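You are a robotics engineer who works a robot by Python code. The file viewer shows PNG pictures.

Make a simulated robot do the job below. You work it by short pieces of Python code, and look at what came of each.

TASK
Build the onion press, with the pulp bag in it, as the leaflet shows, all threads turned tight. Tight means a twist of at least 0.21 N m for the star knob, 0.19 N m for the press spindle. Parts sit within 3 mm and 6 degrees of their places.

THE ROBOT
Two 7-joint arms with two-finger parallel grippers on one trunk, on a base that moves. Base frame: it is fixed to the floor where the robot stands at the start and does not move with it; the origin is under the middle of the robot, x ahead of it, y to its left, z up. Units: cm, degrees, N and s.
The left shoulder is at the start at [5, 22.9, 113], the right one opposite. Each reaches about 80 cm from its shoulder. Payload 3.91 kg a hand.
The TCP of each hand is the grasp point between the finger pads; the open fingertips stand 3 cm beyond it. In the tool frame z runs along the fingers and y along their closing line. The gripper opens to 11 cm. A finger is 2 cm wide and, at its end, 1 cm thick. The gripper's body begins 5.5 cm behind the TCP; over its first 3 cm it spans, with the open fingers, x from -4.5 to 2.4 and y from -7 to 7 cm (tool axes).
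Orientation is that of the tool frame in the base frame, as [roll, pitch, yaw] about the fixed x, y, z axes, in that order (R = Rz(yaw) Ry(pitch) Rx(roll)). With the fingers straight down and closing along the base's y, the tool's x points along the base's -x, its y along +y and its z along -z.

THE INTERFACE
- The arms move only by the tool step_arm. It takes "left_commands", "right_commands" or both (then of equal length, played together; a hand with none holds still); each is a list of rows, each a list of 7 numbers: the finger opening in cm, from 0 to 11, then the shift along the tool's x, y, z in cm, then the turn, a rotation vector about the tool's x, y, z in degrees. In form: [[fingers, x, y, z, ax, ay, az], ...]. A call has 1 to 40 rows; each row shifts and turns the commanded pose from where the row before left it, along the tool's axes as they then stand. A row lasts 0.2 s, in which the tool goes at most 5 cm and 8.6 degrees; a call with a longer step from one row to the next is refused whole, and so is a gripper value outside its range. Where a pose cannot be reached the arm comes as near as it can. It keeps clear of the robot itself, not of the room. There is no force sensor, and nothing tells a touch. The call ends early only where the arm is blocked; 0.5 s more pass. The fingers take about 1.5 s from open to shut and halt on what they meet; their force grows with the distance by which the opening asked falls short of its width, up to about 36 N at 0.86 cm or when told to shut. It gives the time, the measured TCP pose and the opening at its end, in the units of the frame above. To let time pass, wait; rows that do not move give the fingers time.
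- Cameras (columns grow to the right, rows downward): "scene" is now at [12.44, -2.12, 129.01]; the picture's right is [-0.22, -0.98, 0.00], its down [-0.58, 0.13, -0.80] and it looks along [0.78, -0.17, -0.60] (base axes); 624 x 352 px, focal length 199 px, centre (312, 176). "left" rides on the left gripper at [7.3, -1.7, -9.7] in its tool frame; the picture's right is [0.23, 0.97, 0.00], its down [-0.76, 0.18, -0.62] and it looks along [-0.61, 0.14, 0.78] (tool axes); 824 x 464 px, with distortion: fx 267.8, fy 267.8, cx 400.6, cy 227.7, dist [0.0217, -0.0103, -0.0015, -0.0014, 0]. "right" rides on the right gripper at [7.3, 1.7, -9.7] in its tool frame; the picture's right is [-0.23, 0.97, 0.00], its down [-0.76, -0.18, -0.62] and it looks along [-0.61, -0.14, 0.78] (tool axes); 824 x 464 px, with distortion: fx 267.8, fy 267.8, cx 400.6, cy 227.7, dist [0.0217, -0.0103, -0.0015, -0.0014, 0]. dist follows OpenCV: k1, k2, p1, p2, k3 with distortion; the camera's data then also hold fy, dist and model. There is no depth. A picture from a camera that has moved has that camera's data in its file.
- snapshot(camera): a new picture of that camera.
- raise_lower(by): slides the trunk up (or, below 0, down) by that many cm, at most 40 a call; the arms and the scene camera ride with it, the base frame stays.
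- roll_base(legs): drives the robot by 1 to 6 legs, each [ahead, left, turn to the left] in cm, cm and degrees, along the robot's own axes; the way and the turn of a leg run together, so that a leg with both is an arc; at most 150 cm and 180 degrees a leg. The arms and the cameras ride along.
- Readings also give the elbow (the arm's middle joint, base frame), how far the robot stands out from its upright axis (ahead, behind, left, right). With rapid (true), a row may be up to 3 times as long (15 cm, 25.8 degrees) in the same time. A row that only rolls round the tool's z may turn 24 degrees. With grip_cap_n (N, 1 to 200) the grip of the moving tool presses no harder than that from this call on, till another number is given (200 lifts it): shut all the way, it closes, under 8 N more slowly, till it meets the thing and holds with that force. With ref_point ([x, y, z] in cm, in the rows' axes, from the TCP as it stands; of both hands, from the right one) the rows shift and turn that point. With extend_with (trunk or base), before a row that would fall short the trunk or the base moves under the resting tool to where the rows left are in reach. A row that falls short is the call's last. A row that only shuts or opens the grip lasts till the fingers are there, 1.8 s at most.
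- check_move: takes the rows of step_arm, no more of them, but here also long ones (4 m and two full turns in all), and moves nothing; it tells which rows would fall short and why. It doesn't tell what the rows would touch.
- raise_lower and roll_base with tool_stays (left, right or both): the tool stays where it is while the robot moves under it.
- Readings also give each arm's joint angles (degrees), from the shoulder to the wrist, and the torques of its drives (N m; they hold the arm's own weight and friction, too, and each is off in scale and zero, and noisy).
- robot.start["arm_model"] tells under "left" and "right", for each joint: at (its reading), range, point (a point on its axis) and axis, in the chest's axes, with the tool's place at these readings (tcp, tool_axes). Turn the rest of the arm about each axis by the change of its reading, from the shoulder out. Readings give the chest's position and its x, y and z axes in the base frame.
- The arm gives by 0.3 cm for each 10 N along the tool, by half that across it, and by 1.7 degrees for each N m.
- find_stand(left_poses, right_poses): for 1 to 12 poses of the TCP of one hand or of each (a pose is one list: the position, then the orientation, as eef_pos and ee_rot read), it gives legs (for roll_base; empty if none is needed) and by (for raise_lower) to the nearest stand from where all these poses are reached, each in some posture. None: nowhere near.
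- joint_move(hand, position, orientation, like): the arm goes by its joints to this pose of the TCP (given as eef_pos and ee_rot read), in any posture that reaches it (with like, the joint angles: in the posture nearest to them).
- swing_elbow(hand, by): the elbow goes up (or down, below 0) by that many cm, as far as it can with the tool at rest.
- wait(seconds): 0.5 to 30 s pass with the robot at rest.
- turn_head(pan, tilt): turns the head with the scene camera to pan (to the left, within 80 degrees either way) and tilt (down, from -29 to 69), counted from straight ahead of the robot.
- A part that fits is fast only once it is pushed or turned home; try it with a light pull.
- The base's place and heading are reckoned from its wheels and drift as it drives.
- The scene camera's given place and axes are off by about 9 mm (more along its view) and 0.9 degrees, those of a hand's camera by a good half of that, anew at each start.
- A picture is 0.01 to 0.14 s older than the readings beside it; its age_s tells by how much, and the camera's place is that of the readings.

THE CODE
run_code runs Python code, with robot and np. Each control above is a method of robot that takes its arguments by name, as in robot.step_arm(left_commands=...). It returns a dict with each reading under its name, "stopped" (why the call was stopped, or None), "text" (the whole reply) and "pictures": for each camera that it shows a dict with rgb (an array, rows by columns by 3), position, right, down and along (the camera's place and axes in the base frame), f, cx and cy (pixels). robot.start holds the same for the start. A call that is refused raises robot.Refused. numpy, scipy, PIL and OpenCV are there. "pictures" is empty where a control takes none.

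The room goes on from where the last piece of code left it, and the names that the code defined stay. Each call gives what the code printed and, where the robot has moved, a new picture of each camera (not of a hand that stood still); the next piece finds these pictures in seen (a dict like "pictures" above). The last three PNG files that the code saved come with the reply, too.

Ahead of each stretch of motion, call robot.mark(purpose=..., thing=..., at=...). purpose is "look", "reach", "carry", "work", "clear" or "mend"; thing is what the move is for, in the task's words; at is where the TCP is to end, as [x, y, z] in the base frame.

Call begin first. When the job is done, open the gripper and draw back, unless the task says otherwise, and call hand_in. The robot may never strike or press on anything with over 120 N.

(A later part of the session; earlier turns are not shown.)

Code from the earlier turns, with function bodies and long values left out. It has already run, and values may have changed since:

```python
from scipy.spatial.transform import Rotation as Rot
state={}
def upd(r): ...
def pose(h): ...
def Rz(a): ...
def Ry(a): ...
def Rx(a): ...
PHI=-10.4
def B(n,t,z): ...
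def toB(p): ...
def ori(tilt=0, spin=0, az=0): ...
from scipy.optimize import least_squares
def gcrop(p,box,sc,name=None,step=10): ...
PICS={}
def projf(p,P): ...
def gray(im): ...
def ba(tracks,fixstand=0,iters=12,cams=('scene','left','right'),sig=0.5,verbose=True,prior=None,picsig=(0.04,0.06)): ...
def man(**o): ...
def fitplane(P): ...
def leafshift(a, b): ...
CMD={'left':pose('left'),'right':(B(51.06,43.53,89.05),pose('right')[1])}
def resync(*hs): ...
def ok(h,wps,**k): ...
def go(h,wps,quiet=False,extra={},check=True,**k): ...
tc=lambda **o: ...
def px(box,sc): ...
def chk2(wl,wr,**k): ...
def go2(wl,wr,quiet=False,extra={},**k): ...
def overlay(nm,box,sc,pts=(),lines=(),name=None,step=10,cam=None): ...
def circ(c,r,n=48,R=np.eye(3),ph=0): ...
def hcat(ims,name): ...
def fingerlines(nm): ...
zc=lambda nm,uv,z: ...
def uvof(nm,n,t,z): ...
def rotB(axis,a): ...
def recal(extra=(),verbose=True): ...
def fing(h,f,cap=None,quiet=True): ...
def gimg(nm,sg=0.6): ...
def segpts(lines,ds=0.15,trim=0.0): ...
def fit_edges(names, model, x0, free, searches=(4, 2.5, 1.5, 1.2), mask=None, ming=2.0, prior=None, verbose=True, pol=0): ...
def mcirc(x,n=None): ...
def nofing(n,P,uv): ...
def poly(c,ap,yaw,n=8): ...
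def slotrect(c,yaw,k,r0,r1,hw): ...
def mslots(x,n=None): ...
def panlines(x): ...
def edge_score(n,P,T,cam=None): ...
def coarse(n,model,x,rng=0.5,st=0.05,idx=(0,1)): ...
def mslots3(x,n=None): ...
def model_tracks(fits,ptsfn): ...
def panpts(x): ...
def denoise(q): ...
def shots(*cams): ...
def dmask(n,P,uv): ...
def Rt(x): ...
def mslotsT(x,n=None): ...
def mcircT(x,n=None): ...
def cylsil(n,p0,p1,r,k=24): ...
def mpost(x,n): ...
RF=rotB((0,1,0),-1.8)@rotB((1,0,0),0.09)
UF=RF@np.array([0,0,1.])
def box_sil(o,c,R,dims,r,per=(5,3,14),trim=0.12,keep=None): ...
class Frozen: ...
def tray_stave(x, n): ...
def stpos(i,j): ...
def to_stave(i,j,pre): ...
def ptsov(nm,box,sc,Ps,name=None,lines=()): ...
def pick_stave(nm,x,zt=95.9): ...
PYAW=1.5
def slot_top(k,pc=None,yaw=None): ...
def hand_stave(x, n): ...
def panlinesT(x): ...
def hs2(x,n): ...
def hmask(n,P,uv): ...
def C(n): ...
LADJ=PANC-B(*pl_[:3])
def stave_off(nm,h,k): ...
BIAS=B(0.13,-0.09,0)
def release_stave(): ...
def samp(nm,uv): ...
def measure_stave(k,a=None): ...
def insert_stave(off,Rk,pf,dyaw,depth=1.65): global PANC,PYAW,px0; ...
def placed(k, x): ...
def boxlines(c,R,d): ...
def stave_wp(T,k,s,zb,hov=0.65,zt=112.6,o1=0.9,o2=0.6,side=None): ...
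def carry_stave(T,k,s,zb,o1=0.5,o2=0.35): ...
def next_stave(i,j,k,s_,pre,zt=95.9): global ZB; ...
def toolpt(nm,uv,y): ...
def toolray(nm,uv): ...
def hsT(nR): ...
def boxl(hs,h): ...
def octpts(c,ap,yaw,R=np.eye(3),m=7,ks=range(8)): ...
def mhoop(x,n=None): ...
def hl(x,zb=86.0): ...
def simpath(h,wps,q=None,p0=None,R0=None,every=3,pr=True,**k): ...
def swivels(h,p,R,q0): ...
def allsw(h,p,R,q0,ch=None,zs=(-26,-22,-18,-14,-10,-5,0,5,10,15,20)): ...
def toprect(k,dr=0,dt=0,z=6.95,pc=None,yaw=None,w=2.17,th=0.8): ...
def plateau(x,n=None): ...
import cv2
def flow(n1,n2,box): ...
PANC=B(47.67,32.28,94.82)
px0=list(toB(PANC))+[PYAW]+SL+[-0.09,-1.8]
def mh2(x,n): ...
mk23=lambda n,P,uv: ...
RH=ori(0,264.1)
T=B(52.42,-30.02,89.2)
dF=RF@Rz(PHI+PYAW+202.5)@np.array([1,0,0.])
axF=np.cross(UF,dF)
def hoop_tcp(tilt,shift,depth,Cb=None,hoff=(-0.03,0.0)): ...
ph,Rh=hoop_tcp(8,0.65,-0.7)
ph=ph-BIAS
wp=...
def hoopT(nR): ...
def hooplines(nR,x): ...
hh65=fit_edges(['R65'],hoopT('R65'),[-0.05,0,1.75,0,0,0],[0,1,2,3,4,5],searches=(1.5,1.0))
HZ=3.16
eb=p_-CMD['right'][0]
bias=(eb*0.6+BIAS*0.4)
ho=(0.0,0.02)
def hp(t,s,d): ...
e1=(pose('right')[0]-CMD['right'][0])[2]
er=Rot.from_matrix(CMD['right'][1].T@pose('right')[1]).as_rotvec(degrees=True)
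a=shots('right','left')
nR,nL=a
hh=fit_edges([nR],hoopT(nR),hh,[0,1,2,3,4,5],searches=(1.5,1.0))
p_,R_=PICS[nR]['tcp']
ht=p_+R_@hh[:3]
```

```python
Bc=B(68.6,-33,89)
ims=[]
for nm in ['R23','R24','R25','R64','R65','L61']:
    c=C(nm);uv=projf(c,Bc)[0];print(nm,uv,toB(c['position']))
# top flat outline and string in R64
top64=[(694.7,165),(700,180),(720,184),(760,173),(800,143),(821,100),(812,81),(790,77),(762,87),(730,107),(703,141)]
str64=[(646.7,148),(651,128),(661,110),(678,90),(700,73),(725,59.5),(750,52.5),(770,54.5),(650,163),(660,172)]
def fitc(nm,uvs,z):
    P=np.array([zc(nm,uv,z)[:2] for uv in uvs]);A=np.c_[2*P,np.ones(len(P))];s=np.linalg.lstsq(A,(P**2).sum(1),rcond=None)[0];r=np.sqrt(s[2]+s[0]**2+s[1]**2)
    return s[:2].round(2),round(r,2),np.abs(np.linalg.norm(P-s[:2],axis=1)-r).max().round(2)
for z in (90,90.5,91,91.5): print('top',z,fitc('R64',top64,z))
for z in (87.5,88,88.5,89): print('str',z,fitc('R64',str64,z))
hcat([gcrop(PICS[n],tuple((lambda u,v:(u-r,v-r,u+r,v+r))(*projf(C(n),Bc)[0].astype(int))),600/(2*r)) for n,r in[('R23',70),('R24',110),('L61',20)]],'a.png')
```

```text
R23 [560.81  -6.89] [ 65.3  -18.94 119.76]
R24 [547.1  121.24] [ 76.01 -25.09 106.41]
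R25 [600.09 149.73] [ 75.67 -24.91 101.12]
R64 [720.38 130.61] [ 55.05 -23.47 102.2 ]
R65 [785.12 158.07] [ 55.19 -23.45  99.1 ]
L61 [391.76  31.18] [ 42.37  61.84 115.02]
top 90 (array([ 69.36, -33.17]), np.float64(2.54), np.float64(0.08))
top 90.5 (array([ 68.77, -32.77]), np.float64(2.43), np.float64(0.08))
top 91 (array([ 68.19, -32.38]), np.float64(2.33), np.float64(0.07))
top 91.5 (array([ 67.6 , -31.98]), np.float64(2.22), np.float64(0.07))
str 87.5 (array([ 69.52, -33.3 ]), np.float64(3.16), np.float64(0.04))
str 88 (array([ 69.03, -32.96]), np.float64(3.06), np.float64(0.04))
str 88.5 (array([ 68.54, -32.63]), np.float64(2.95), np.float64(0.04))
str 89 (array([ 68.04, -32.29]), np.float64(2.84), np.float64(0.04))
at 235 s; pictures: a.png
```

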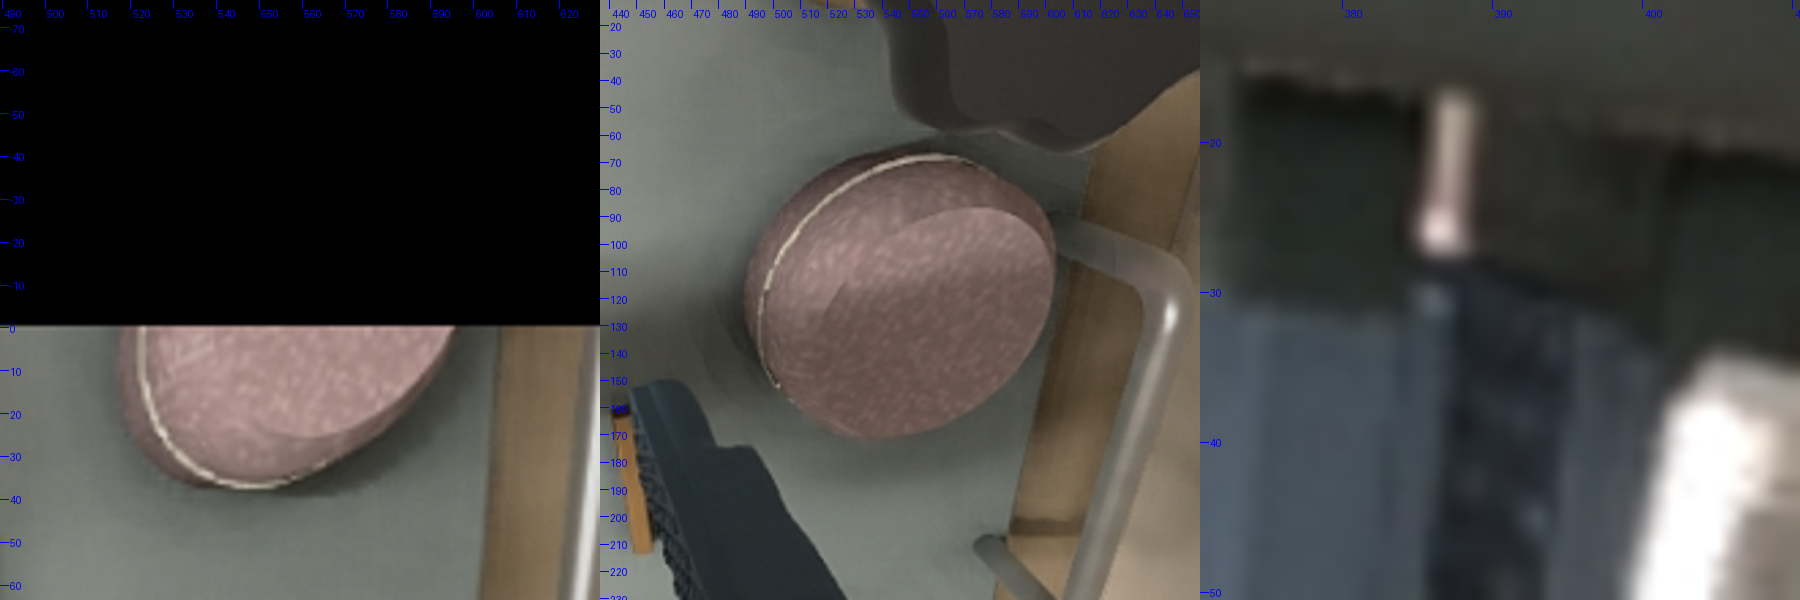

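```python
def mbag(x,n=None):
    c=C(n);P1,T1=mcirc([x[0],x[1],x[2],x[3]]);P2,T2=mcirc([x[0],x[1],x[4],x[5]])
    d=toB(c['position'])[:2]-np.array([68.5,-32.6]);d/=np.linalg.norm(d)
    return np.vstack([P1,P2]),np.vstack([T1,T2])
def strpts(nm,box):
    im=PICS[nm]['rgb'].astype(float);sub=im[box[1]:box[3],box[0]:box[2]]
    g=sub[...,1];bl=cv2.medianBlur(PICS[nm]['rgb'][...,1].copy(),9).astype(float)[box[1]:box[3],box[0]:box[2]]
    mk=(g-bl>30)&(sub[...,0]-sub[...,1]<22)&(sub[...,0]>sub[...,2]+8)
    v,u=np.nonzero(mk);return np.c_[u+box[0],v+box[1]]
S={n:strpts(n,b) for n,b in[('R64',(630,40,790,180)),('R65',(680,50,824,215)),('R24',(488,60,590,160)),('R23',(515,0,575,42))]}
print({n:len(v) for n,v in S.items()})
def zB(nm,uvs,z): return np.array([zc(nm,uv,z)[:2] for uv in uvs])
PZ={n:(zB(n,v[::3],87),zB(n,v[::3],90)) for n,v in S.items()}
def f(x): return np.concatenate([np.linalg.norm(a+(x[2]-87)/3*(b-a)-x[:2],axis=1)-x[3] for a,b in PZ.values()])
s=least_squares(f,[68.5,-32.6,88.5,2.95],loss='cauchy',f_scale=0.1);print(s.x,np.median(np.abs(s.fun)))
bx=s.x
for z in (90.4,90.6,90.8,91): print(z,fitc('R64',top64,z))
print('handle',zc('R24',(646,122),91.7),zc('R24',(579,210),86),zc('R24',(607,95),86),zc('R64',(712,217),91.7),zc('R64',(660,185),86),zc('R64',(505,226),86))
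print(tc(R24=(643,118),R64=(709,217)),tc(R24=(606,93),R64=(657,182)))
```

```text
{'R64': 426, 'R65': 551, 'R24': 181, 'R23': 74}
[ 68.5  -32.64  88.72   2.98] 0.050480535825474515
90.4 (array([ 68.89, -32.85]), np.float64(2.45), np.float64(0.08))
90.6 (array([ 68.66, -32.7 ]), np.float64(2.41), np.float64(0.08))
90.8 (array([ 68.42, -32.54]), np.float64(2.37), np.float64(0.08))
91 (array([ 68.19, -32.38]), np.float64(2.33), np.float64(0.07))
handle [ 68.44 -36.94  91.7 ] [ 58.19 -38.07  86.  ] [ 68.19 -38.26  86.  ] [ 66.96 -35.91  91.7 ] [ 69.01 -38.15  86.  ] [ 58.59 -38.12  86.  ]
(array([ 68.2 , -37.44,  90.54]), [0.15, 0.15]) (array([ 68.53, -37.74,  86.34]), [0.17, 0.17])
at 235 s; pictures: none, as the robot has not moved
```

```python
p,R=CMD['right'];robot.mark(purpose="clear",thing="hoop",at=list(p+UF*9))
go('right',[(p+UF*0.15,R,0)],quiet=True);fing('right',9.8)
p,R=CMD['right']
RB=ori(10,322,-38);Tb=B(68.5,-32.63,89.3)-RB@np.array([0,0,3.0])
wp=[(p+UF*3,R,9.8),(B(47.6,31,112.5),ori(0,273),9.5),(B(52,18,113.5),ori(1,280,-38),9),(B(62,-14,106),ori(7,308,-38),8),(Tb+B(-0.3,0.5,7),RB,7.8),(Tb+B(0,0,3.2),RB,7.6)]
o=simpath('right',wp,every=4)
robot.mark(purpose="reach",thing="pulp bag",at=list(Tb))
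go('right',wp,blend=1);print(state['stands out'])
a=shots('right','left','scene');nR,nL,nS=a
def bagl(x): return [circ(B(x[0],x[1],90.75),2.38),circ(B(x[0],x[1],88.72),2.98)]
overlay(nR,(260,40,540,290),4.5,lines=bagl(bx),name='a.png');gcrop(PICS[nL],(340,40,480,190),7,'b.png')
```

```text
gap 9.78 t 235.6 None
0 [ 47.2  32.3 105.5] q [107.   0. -95.  93. -75.  85.  -0.] e 0.0 el [ 45.6   2.2 126.6]
4 [ 50.1  23.5 113.1] q [111.  15. -89.  96. -69.  95. -15.] e 0.0 el [ 44.3  -5.7 128.9]
8 [ 54.9   8.8 111.3] q [108.  38. -91. 102. -76.  98. -42.] e 0.0 el [ 40.5 -16.9 126. ]
12 [ 59.4  -5.8 107.9] q [105.  54. -94.  97. -86.  96. -78.] e 0.0 el [ 35.2 -23.7 122.8]
16 [ 64.  -20.2 103.7] q [ 101.   61.  -97.   78.  -92.   89. -115.] e 0.0 el [ 32.8 -25.8 120.7]
20 [ 68.  -32.1  97.2] q [  91.   54.  -97.   44.  -90.   77. -150.] e 0.0 el [ 36.1 -23.5 117.9]
21 [ 68.1 -32.3  95.5] q [  89.   53.  -97.   43.  -89.   75. -151.] e 0.0 el [ 36.4 -23.2 117.1]
t 240.6 stopped None
right pos [61.09, -44.28, 95.46] B [ 68.08 -32.52  95.46] rot [180.0, 9.7, 131.4] gap 7.56 q [88.4, 52.7, -94.4, 42.0, -91.1, 77.0, -151.3] tau [13.02, 0.69, 3.22, 0.33, -0.16, -0.15, 0.01] elbowB [ 36.49 -23.34 116.36]
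  err B [-0.01 -0.22  0.01] [0.03 0.3  0.2 ]
[61.5, 29.5, 58.2, 61.2]
shots ['R69', 'L69', 'S69']
at 241 s; pictures: scene, right, a.png, b.png
```

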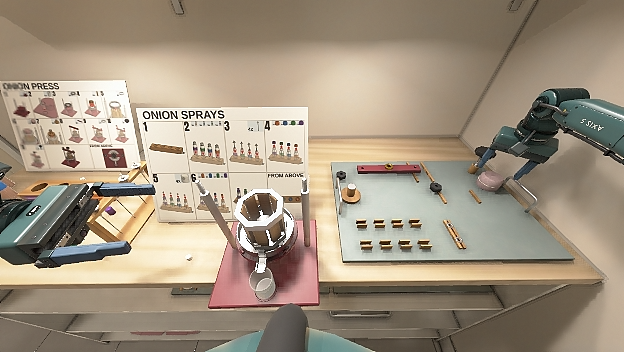

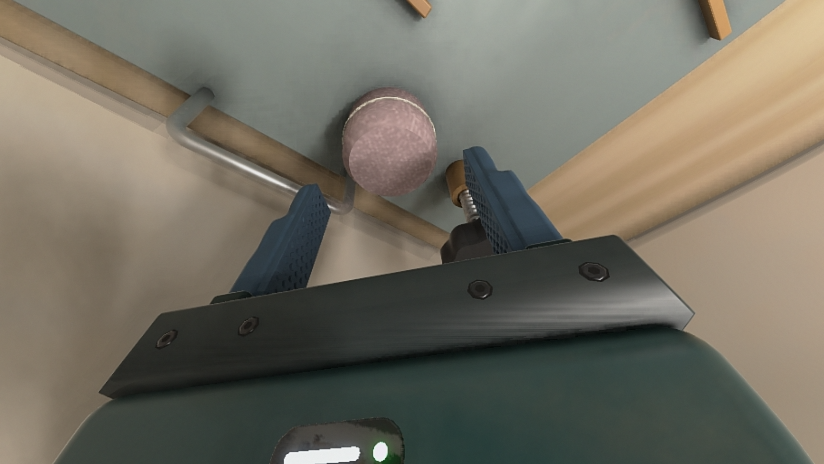

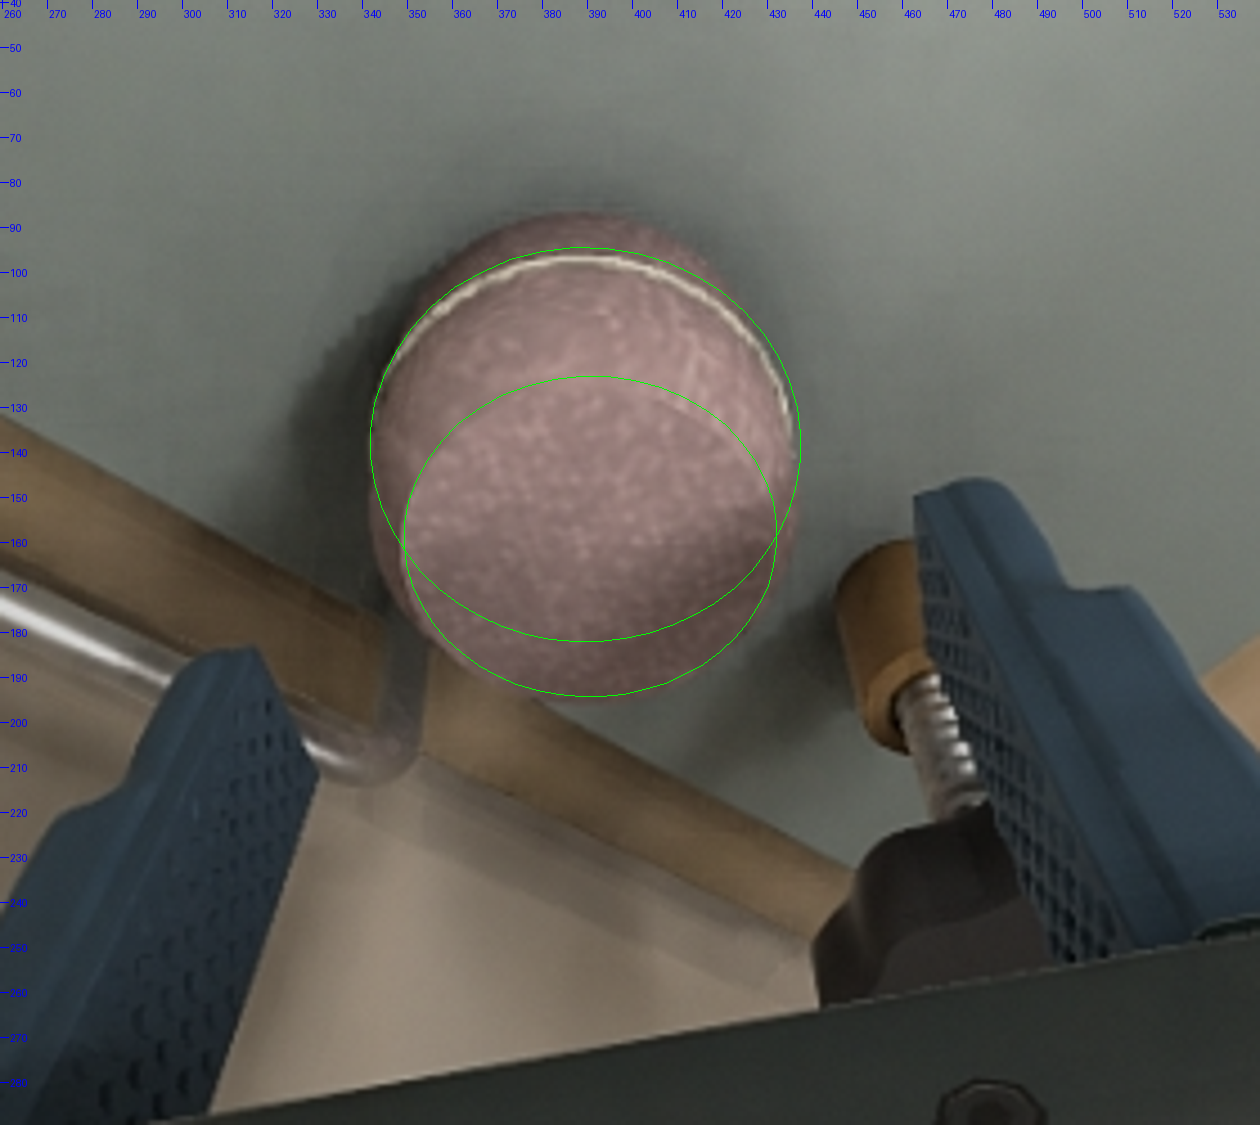

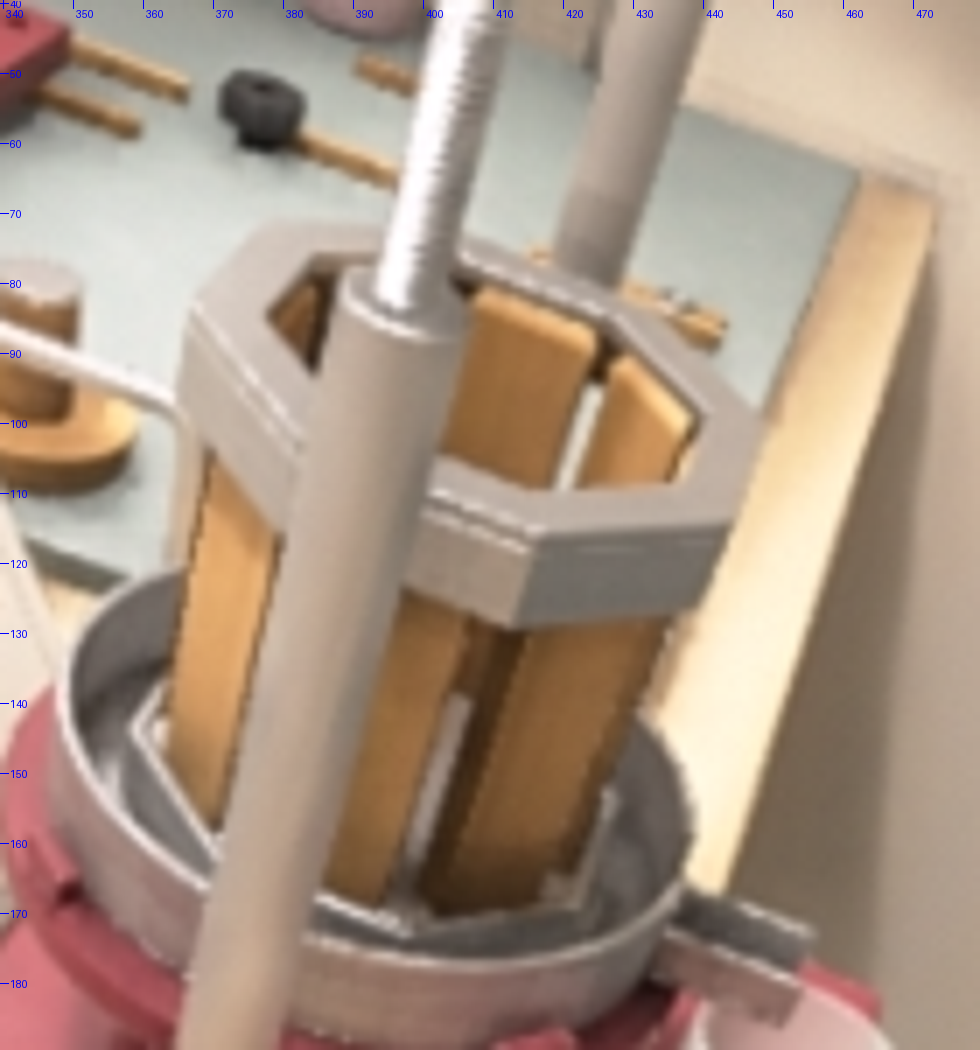

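```python
T=Tb+B(0.03,0.1,-0.05)
go('right',[(T,RB,7.0)],v=1.5)
r=fing('right',0,cap=14)
a=shots('right');nR=a[0]
p_,R_=PICS[nR]['tcp'];print(toB(p_))
overlay(nR,(260,60,540,290),4.5,lines=bagl(bx),name='a.png')
```

```text
t 242.2 stopped None
right pos [61.21, -44.04, 92.16] B [ 68.15 -32.27  92.16] rot [-179.9, 9.6, 131.3] gap 7.0 q [84.6, 51.9, -94.2, 41.0, -90.5, 73.4, -151.1] tau [12.44, 1.48, 3.4, 0.17, -0.08, -0.2, -0.03] elbowB [ 36.91 -22.89 114.97]
  err B [ 0.03 -0.06 -0.04] [0.15 0.4  0.3 ]
gap 5.65 t 243.1 None
shots ['R70']
[ 68.11 -32.24  92.2 ]
at 243 s; pictures: scene, right, a.png
```

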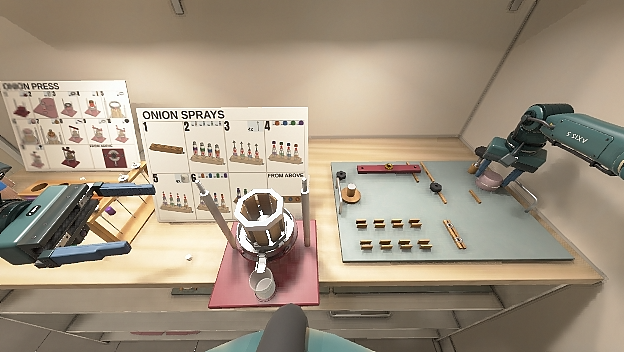

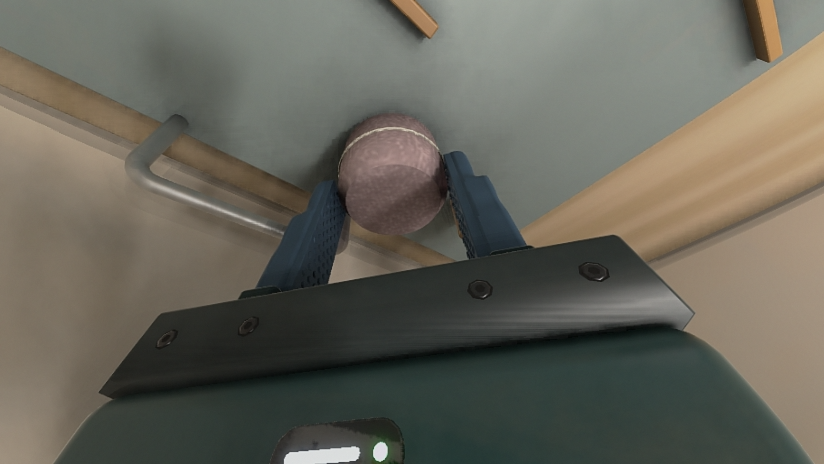

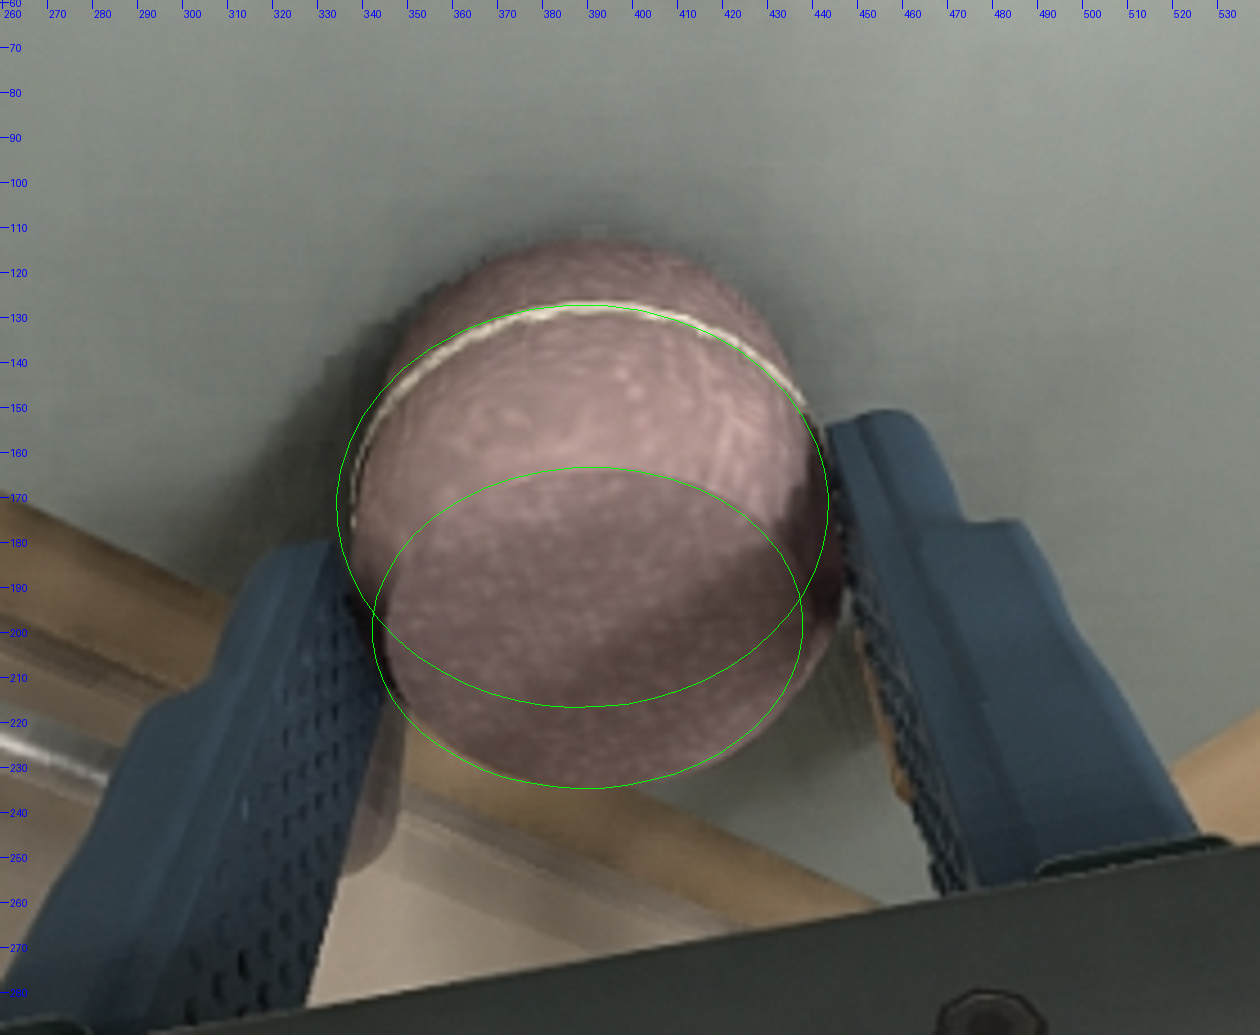

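```python
bot=R_.T@(B(68.5,-32.63,86.0)-p_);bot[1]=0.0;print(bot)
Rb=RF@Rz(-32)@RB
def bag_tcp(hgt): return PANC+UF*hgt-Rb@bot-bias
pb=bag_tcp(8.0);print(toB(pb))
wp=[(T+B(0,0,3),RB,0),(T+B(-2,4,9),RB,0),(B(60,0,110),Rz(-15)@RB,0),(B(56,22,111.5),Rz(-28)@RB,0),(B(52,31.5,111.5),Rb,0),(pb+UF*2,Rb,0),(pb,Rb,0)]
robot.mark(purpose="carry",thing="pulp bag",at=list(bag_tcp(4.5)))
go('right',wp,blend=1)
a=shots('right','left');nR,nL=a;PICS[nL]['adj']=LADJ
p_,R_=PICS[nR]['tcp'];Rw=R_@RB.T
bb=p_+R_@bot;print(RF.T@(bb-PANC))
bl=[circ(bb+Rw[:,2]*4.75,2.38,R=Rw),circ(bb+Rw[:,2]*2.8,2.92,R=Rw),circ(bb,2.38,R=Rw)]
def hoopW(c=None,yaw=None):
    c=PANC+UF*7.29 if c is None else c;k=1/np.cos(np.pi/8);R=RF@Rz(PHI+(PYAW if yaw is None else yaw))
    return [circ(c,4.41*k,8,R,22.5),circ(c,3.37*k,8,R,22.5)]
overlay(nR,(290,50,500,260),5,lines=bl+hoopW(),name='a.png');overlay(nL,(340,10,480,160),7,lines=bl+hoopW(),name='b.png')
```

```text
[0.5 0.  6.2]
[ 46.88  32.79 109.  ]
t 247.9 stopped None
right pos [52.08, 23.86, 109.04] B [ 46.92  32.87 109.04] rot [178.1, 10.3, 99.1] gap 5.64 q [111.9, -6.5, -92.2, 85.5, -72.9, 96.5, -18.1] tau [10.8, 3.5, 5.22, -2.07, -0.13, 0.13, -0.1] elbowB [ 43.98   5.76 128.47]
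  err B [0.03 0.08 0.04] [-0.11  0.22  0.19]
shots ['R71', 'L71']
[-0.06  0.09  8.09]
at 248 s; pictures: scene, right, a.png, b.png
```

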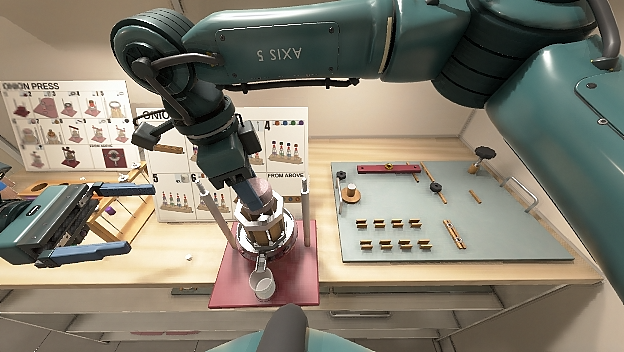

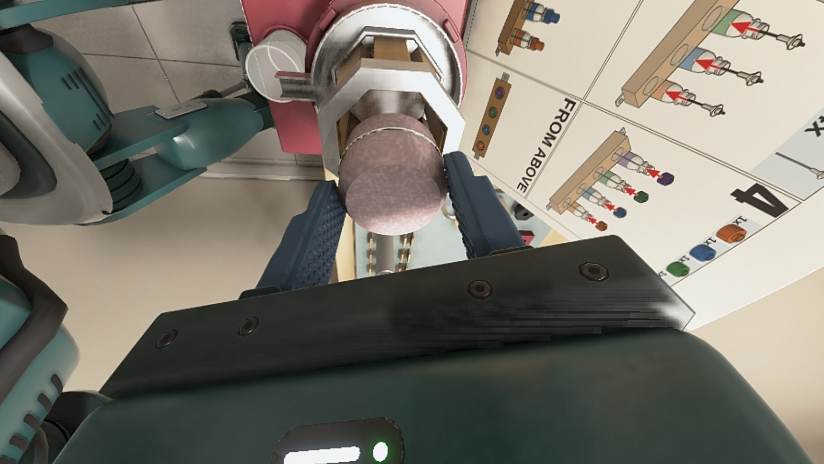

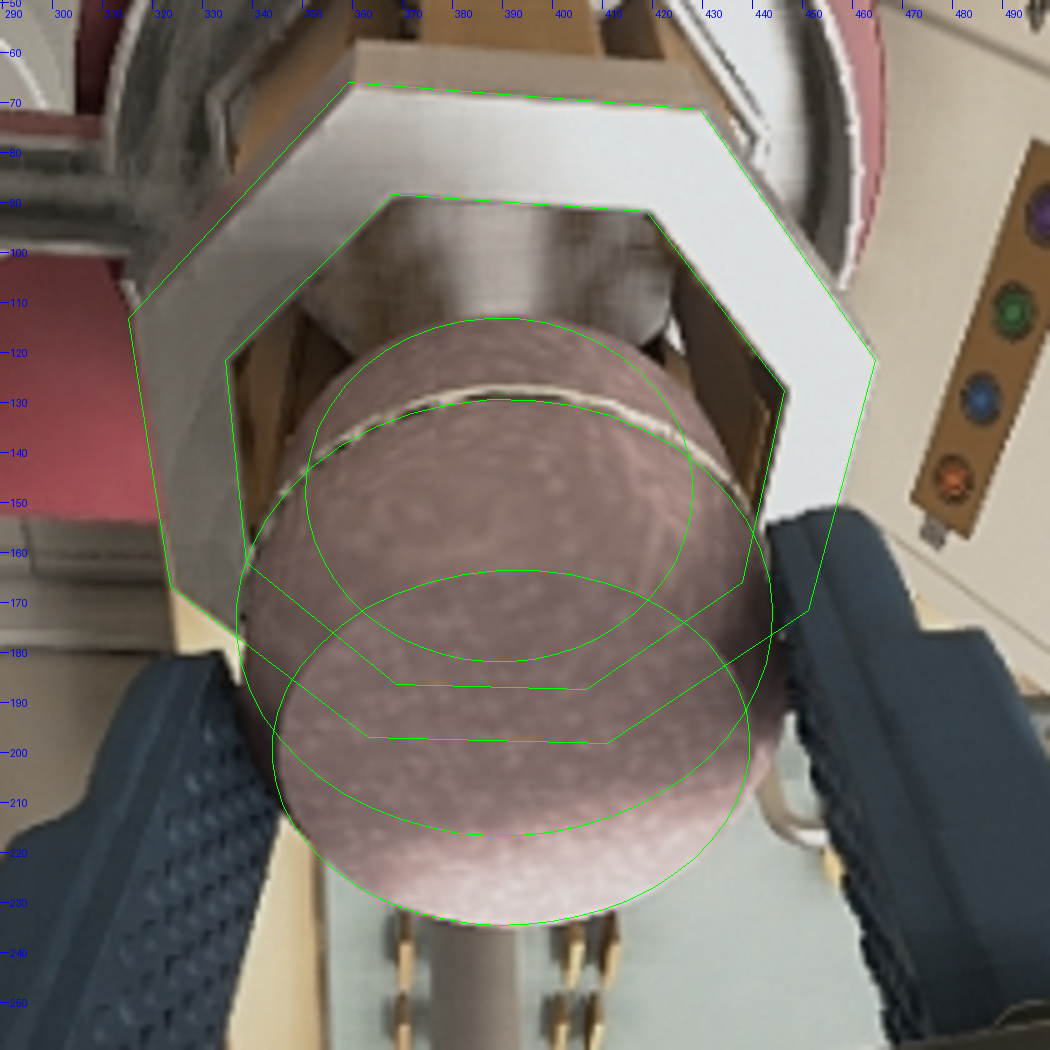

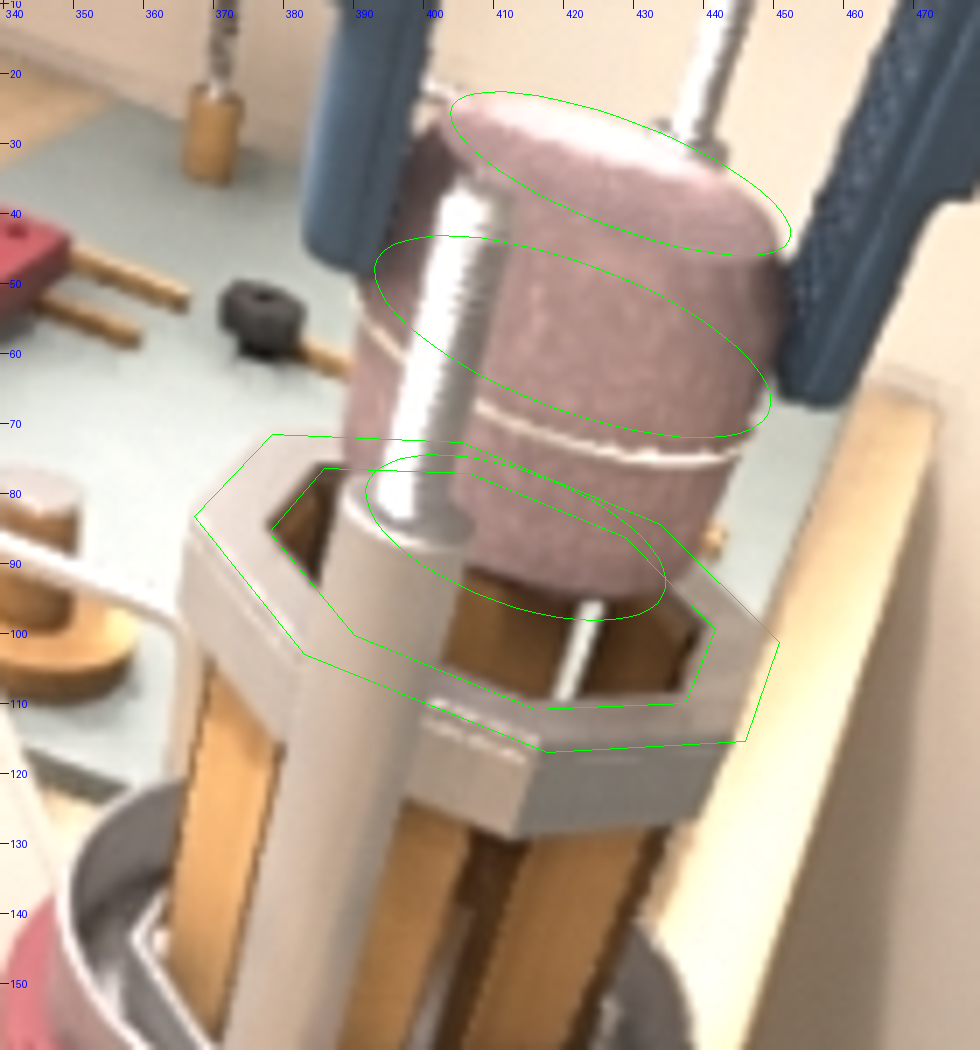

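```python
p,R=CMD['right'];p2=p+B(0.05,-0.08,0)-UF*3.6
go('right',[(p+B(0.05,-0.08,0)-UF*0.6,R,0),(p2,R,0)],v=0.8)
e=(pose('right')[0]-CMD['right'][0])[2]
if e<0.25:
    robot.mark(purpose="clear",thing="pulp bag",at=list(p2+UF*6))
    fing('right',6.6)
    r=upd(robot.wait(seconds=0.5))
a=shots('right','left');nR,nL=a
bl=[circ(PANC+UF*4.75,2.38,R=RF),circ(PANC+UF*2.8,2.92,R=RF)]
overlay(nR,(290,50,500,260),5,lines=bl+hoopW(),name='a.png');gcrop(PICS[nL],(340,40,480,190),7,'b.png')
```

```text
t 249.7 stopped None
right pos [52.29, 23.75, 105.51] B [ 47.14  32.8  105.51] rot [178.1, 10.2, 99.1] gap 5.64 q [108.6, -6.6, -95.2, 87.1, -75.9, 93.3, -17.1] tau [10.88, 2.05, 5.01, -1.88, -0.17, 0.14, -0.05] elbowB [ 44.95   5.93 126.94]
  err B [0.1  0.08 0.11] [-0.11  0.32  0.2 ]
gap 6.64 t 250.3 None
shots ['R72', 'L72']
at 251 s; pictures: scene, right, a.png, b.png
```

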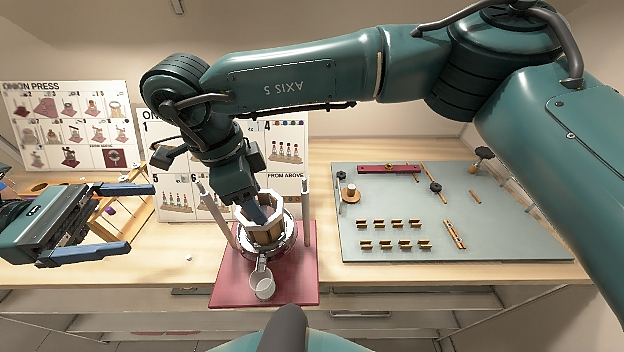

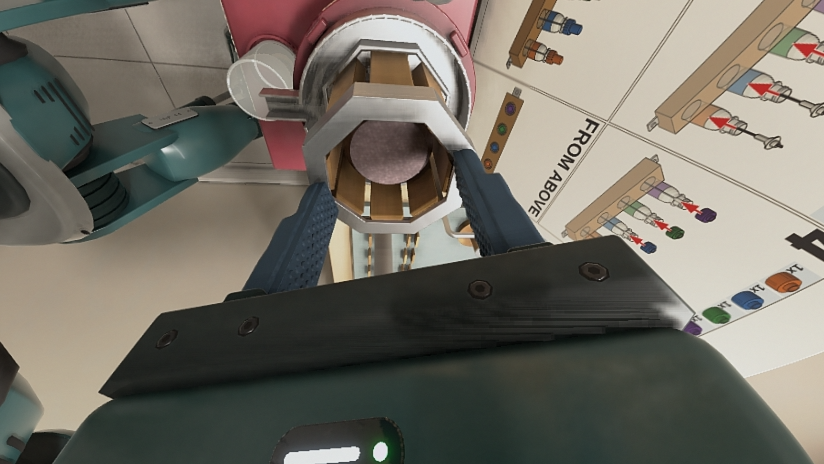

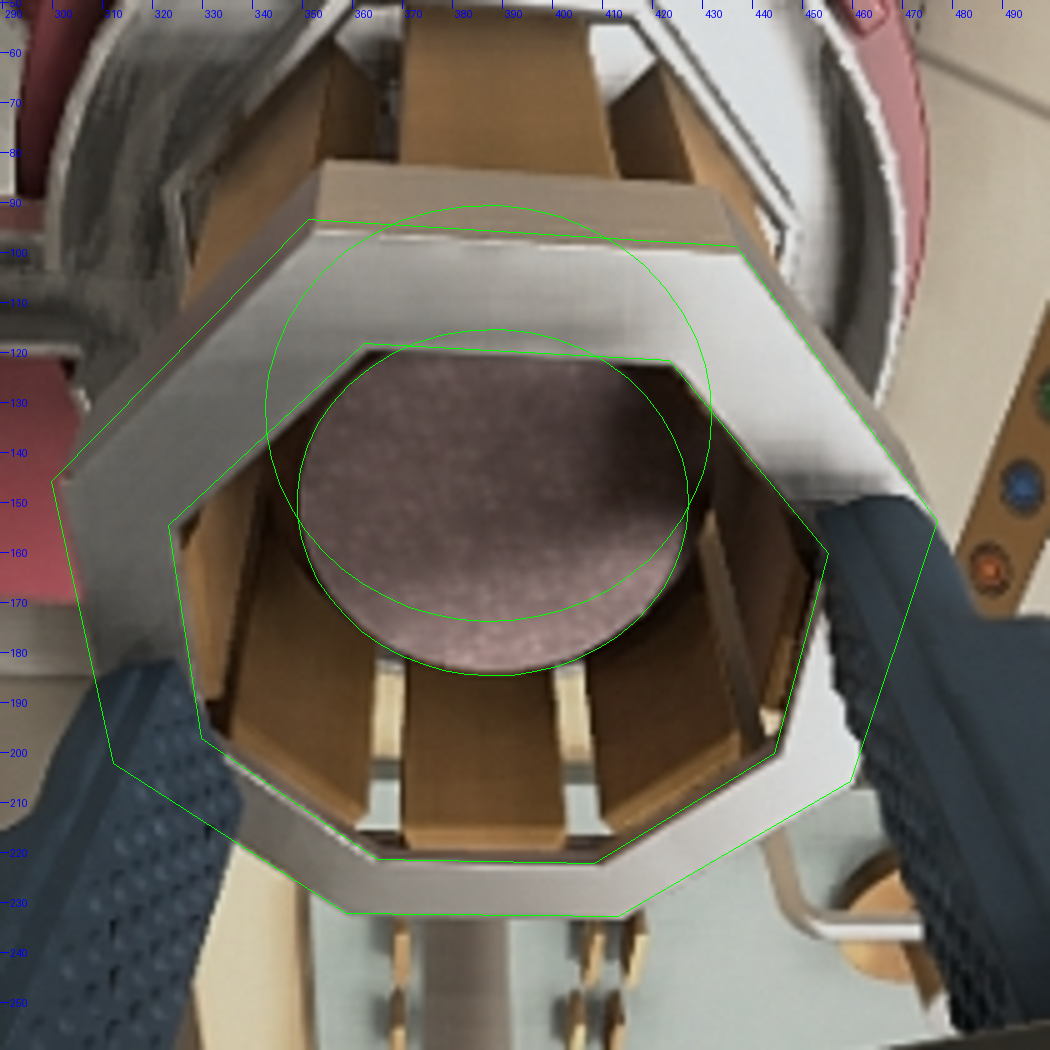

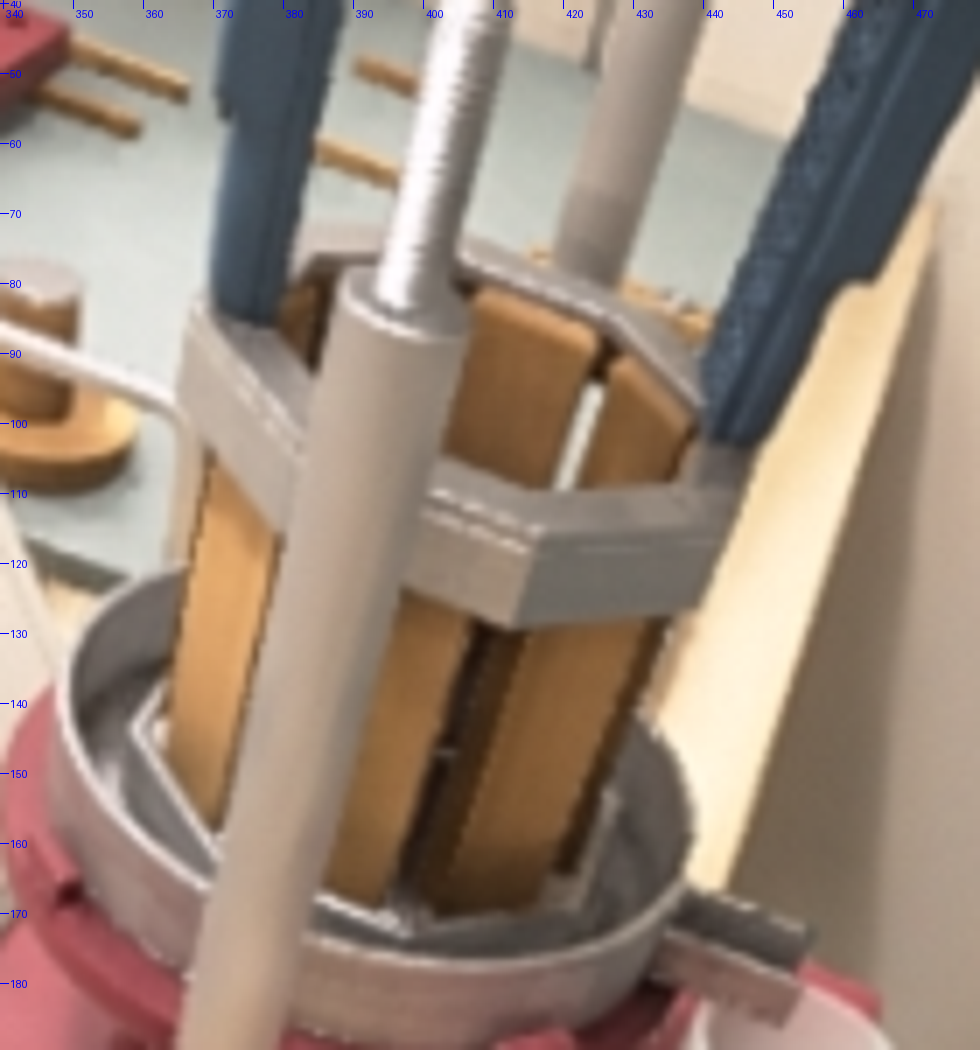

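```python
Pc=B(64.5,10.4,89);L=[]
for nm,q in PICS.items():
    c=C(nm);uv=projf(c,Pc)[0];H,W=q['rgb'].shape[:2];d=np.linalg.norm(c['position']-Pc)
    if (Pc-c['position'])@c['along']>0 and 0<uv[0]<W and 0<uv[1]<(H if nm[0]=='S' else 260) and q['stand']>=5: L.append((round(d,1),nm,uv.round(0),toB(c['position']).round(1)))
L.sort(key=lambda l:l[0])
for l in L[:14]:print(l)
def crops(names,P,rad,size=530,lines=(),name=None):
    ims=[]
    for nm in names:
        c=C(nm);u,v=projf(c,P)[0].astype(int);d=(P-c['position'])@c['along'];r=int(rad*c['f']/d)
        ims.append(overlay(nm,(u-r,v-r,u+r,v+r),size/(2*r),lines=lines))
    if name: hcat(ims,name)
    return ims
pl=[circ(B(64.5,10.4,91.5),1.15),circ(B(64.5,10.4,87.2),2.9)]
crops(['R52','R53','R54'],Pc,5,lines=pl,name='a.png');_=crops(['R51','R48','R37'],Pc,5,lines=pl,name='b.png')
```

```text
(np.float64(20.1), 'R48', array([559.,  96.]), array([ 56. ,  16.3, 106.3]))
(np.float64(24.9), 'R37', array([645.,  60.]), array([ 50. ,  16.1, 108.4]))
(np.float64(32.7), 'R33', array([810., 115.]), array([ 54.1,  36. , 106.5]))
(np.float64(33.2), 'R35', array([792., 106.]), array([ 54.1,  35.7, 107.9]))
(np.float64(33.3), 'R36', array([783., 108.]), array([ 53.8,  35.6, 107.9]))
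(np.float64(33.4), 'R32', array([780., 112.]), array([ 54.5,  35.9, 108.2]))
(np.float64(34.3), 'R21', array([553.,  62.]), array([ 46.6,  21.1, 116.3]))
(np.float64(34.4), 'R53', array([672., 103.]), array([ 55.8,  33.4, 113.1]))
(np.float64(35.3), 'R20', array([549.,  68.]), array([ 46.5,  21.2, 117.4]))
(np.float64(35.7), 'R52', array([652., 100.]), array([ 56. ,  33.3, 115. ]))
(np.float64(35.8), 'R19', array([545.,  68.]), array([ 46.4,  21. , 118. ]))
(np.float64(37.0), 'R18', array([538.,  95.]), array([ 46. ,  21.1, 119.3]))
(np.float64(38.7), 'R34', array([695.,  83.]), array([ 54.1,  35.9, 116.2]))
(np.float64(40.6), 'R55', array([518., 256.]), array([ 52.6,  39.2, 115. ]))
at 251 s; pictures: a.png, b.png
```

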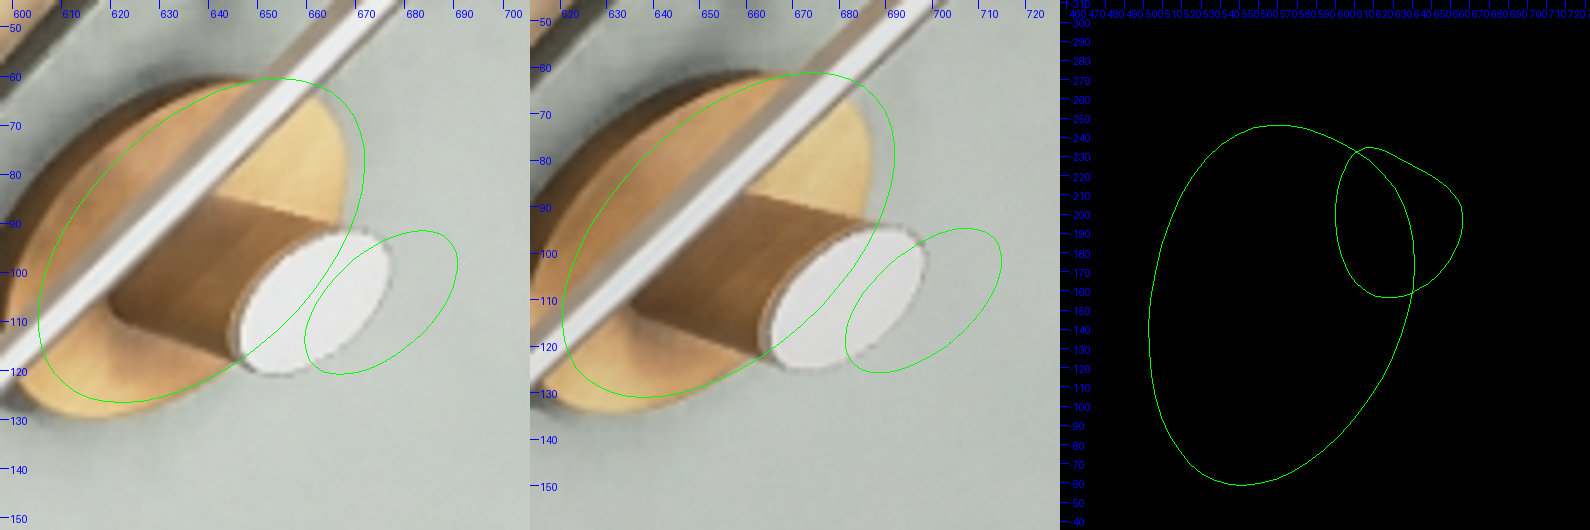

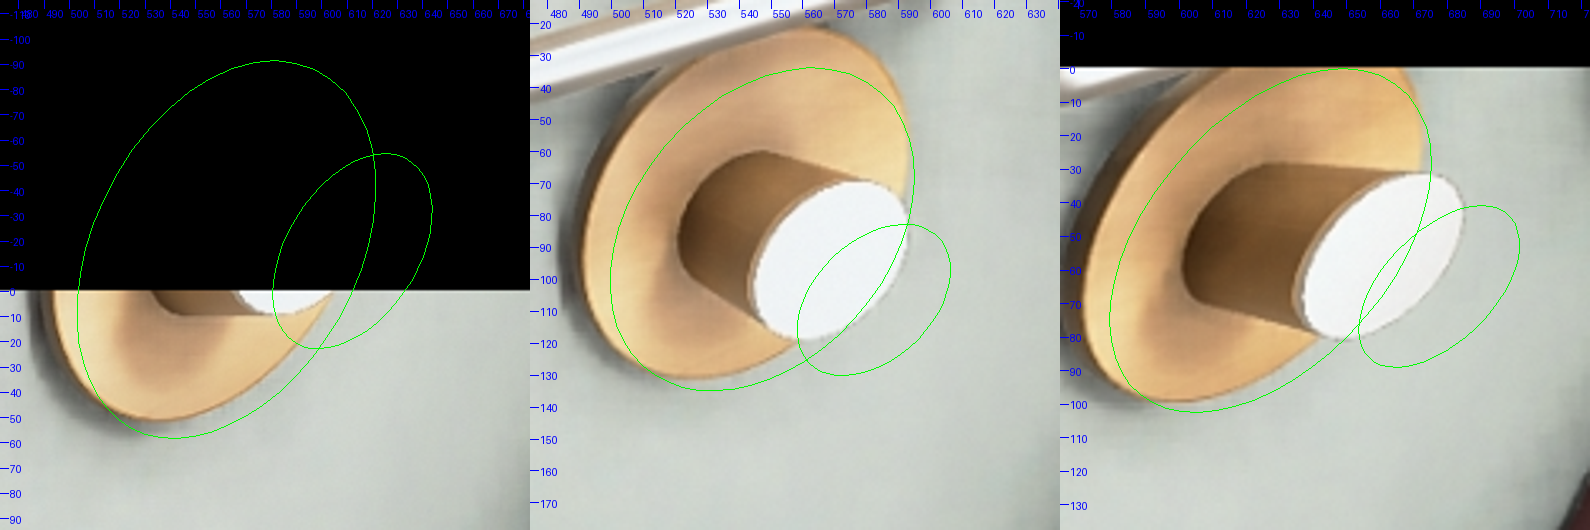

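```python
print(tc(R48=(567.5,93.5),R37=(660,56),R52=(660.5,106),R53=(680,109.5)))
def mpl(x,n=None):
    P1,T1=mcirc([x[0],x[1],x[2],x[3]]);P2,T2=mcirc([x[0],x[1],x[4],x[5]]);return np.vstack([P1,P2]),np.vstack([T1,T2])
x=fit_edges(['R48','R37','R52','R53'],mpl,[64.25,10.85,90.9,1.2,87.2,3.0],[0,1,2,3,4,5],searches=(3,2,1.5,1.0))
plx=x
pl=[circ(B(x[0],x[1],x[2]),x[3]),circ(B(x[0],x[1],x[4]),x[5]),circ(B(x[0],x[1],86),x[5])]
_=crops(['R48','R37','R52'],Pc,5,lines=pl,name='a.png')
print('handle',tc(R52=(672,31),R33=(835,40)) if False else '')
gcrop(PICS['R52'],(520,0,824,230),4,'b.png')
```

```text
(array([64.02, 10.96, 90.79]), [0.09, 0.07, 0.09, 0.04])
[63.99 11.   90.97  1.17 87.55  3.  ] {'R48': (176, 0.24), 'R37': (73, 0.38), 'R52': (165, 0.37), 'R53': (169, 0.25)}
handle
at 251 s; pictures: a.png, b.png
```

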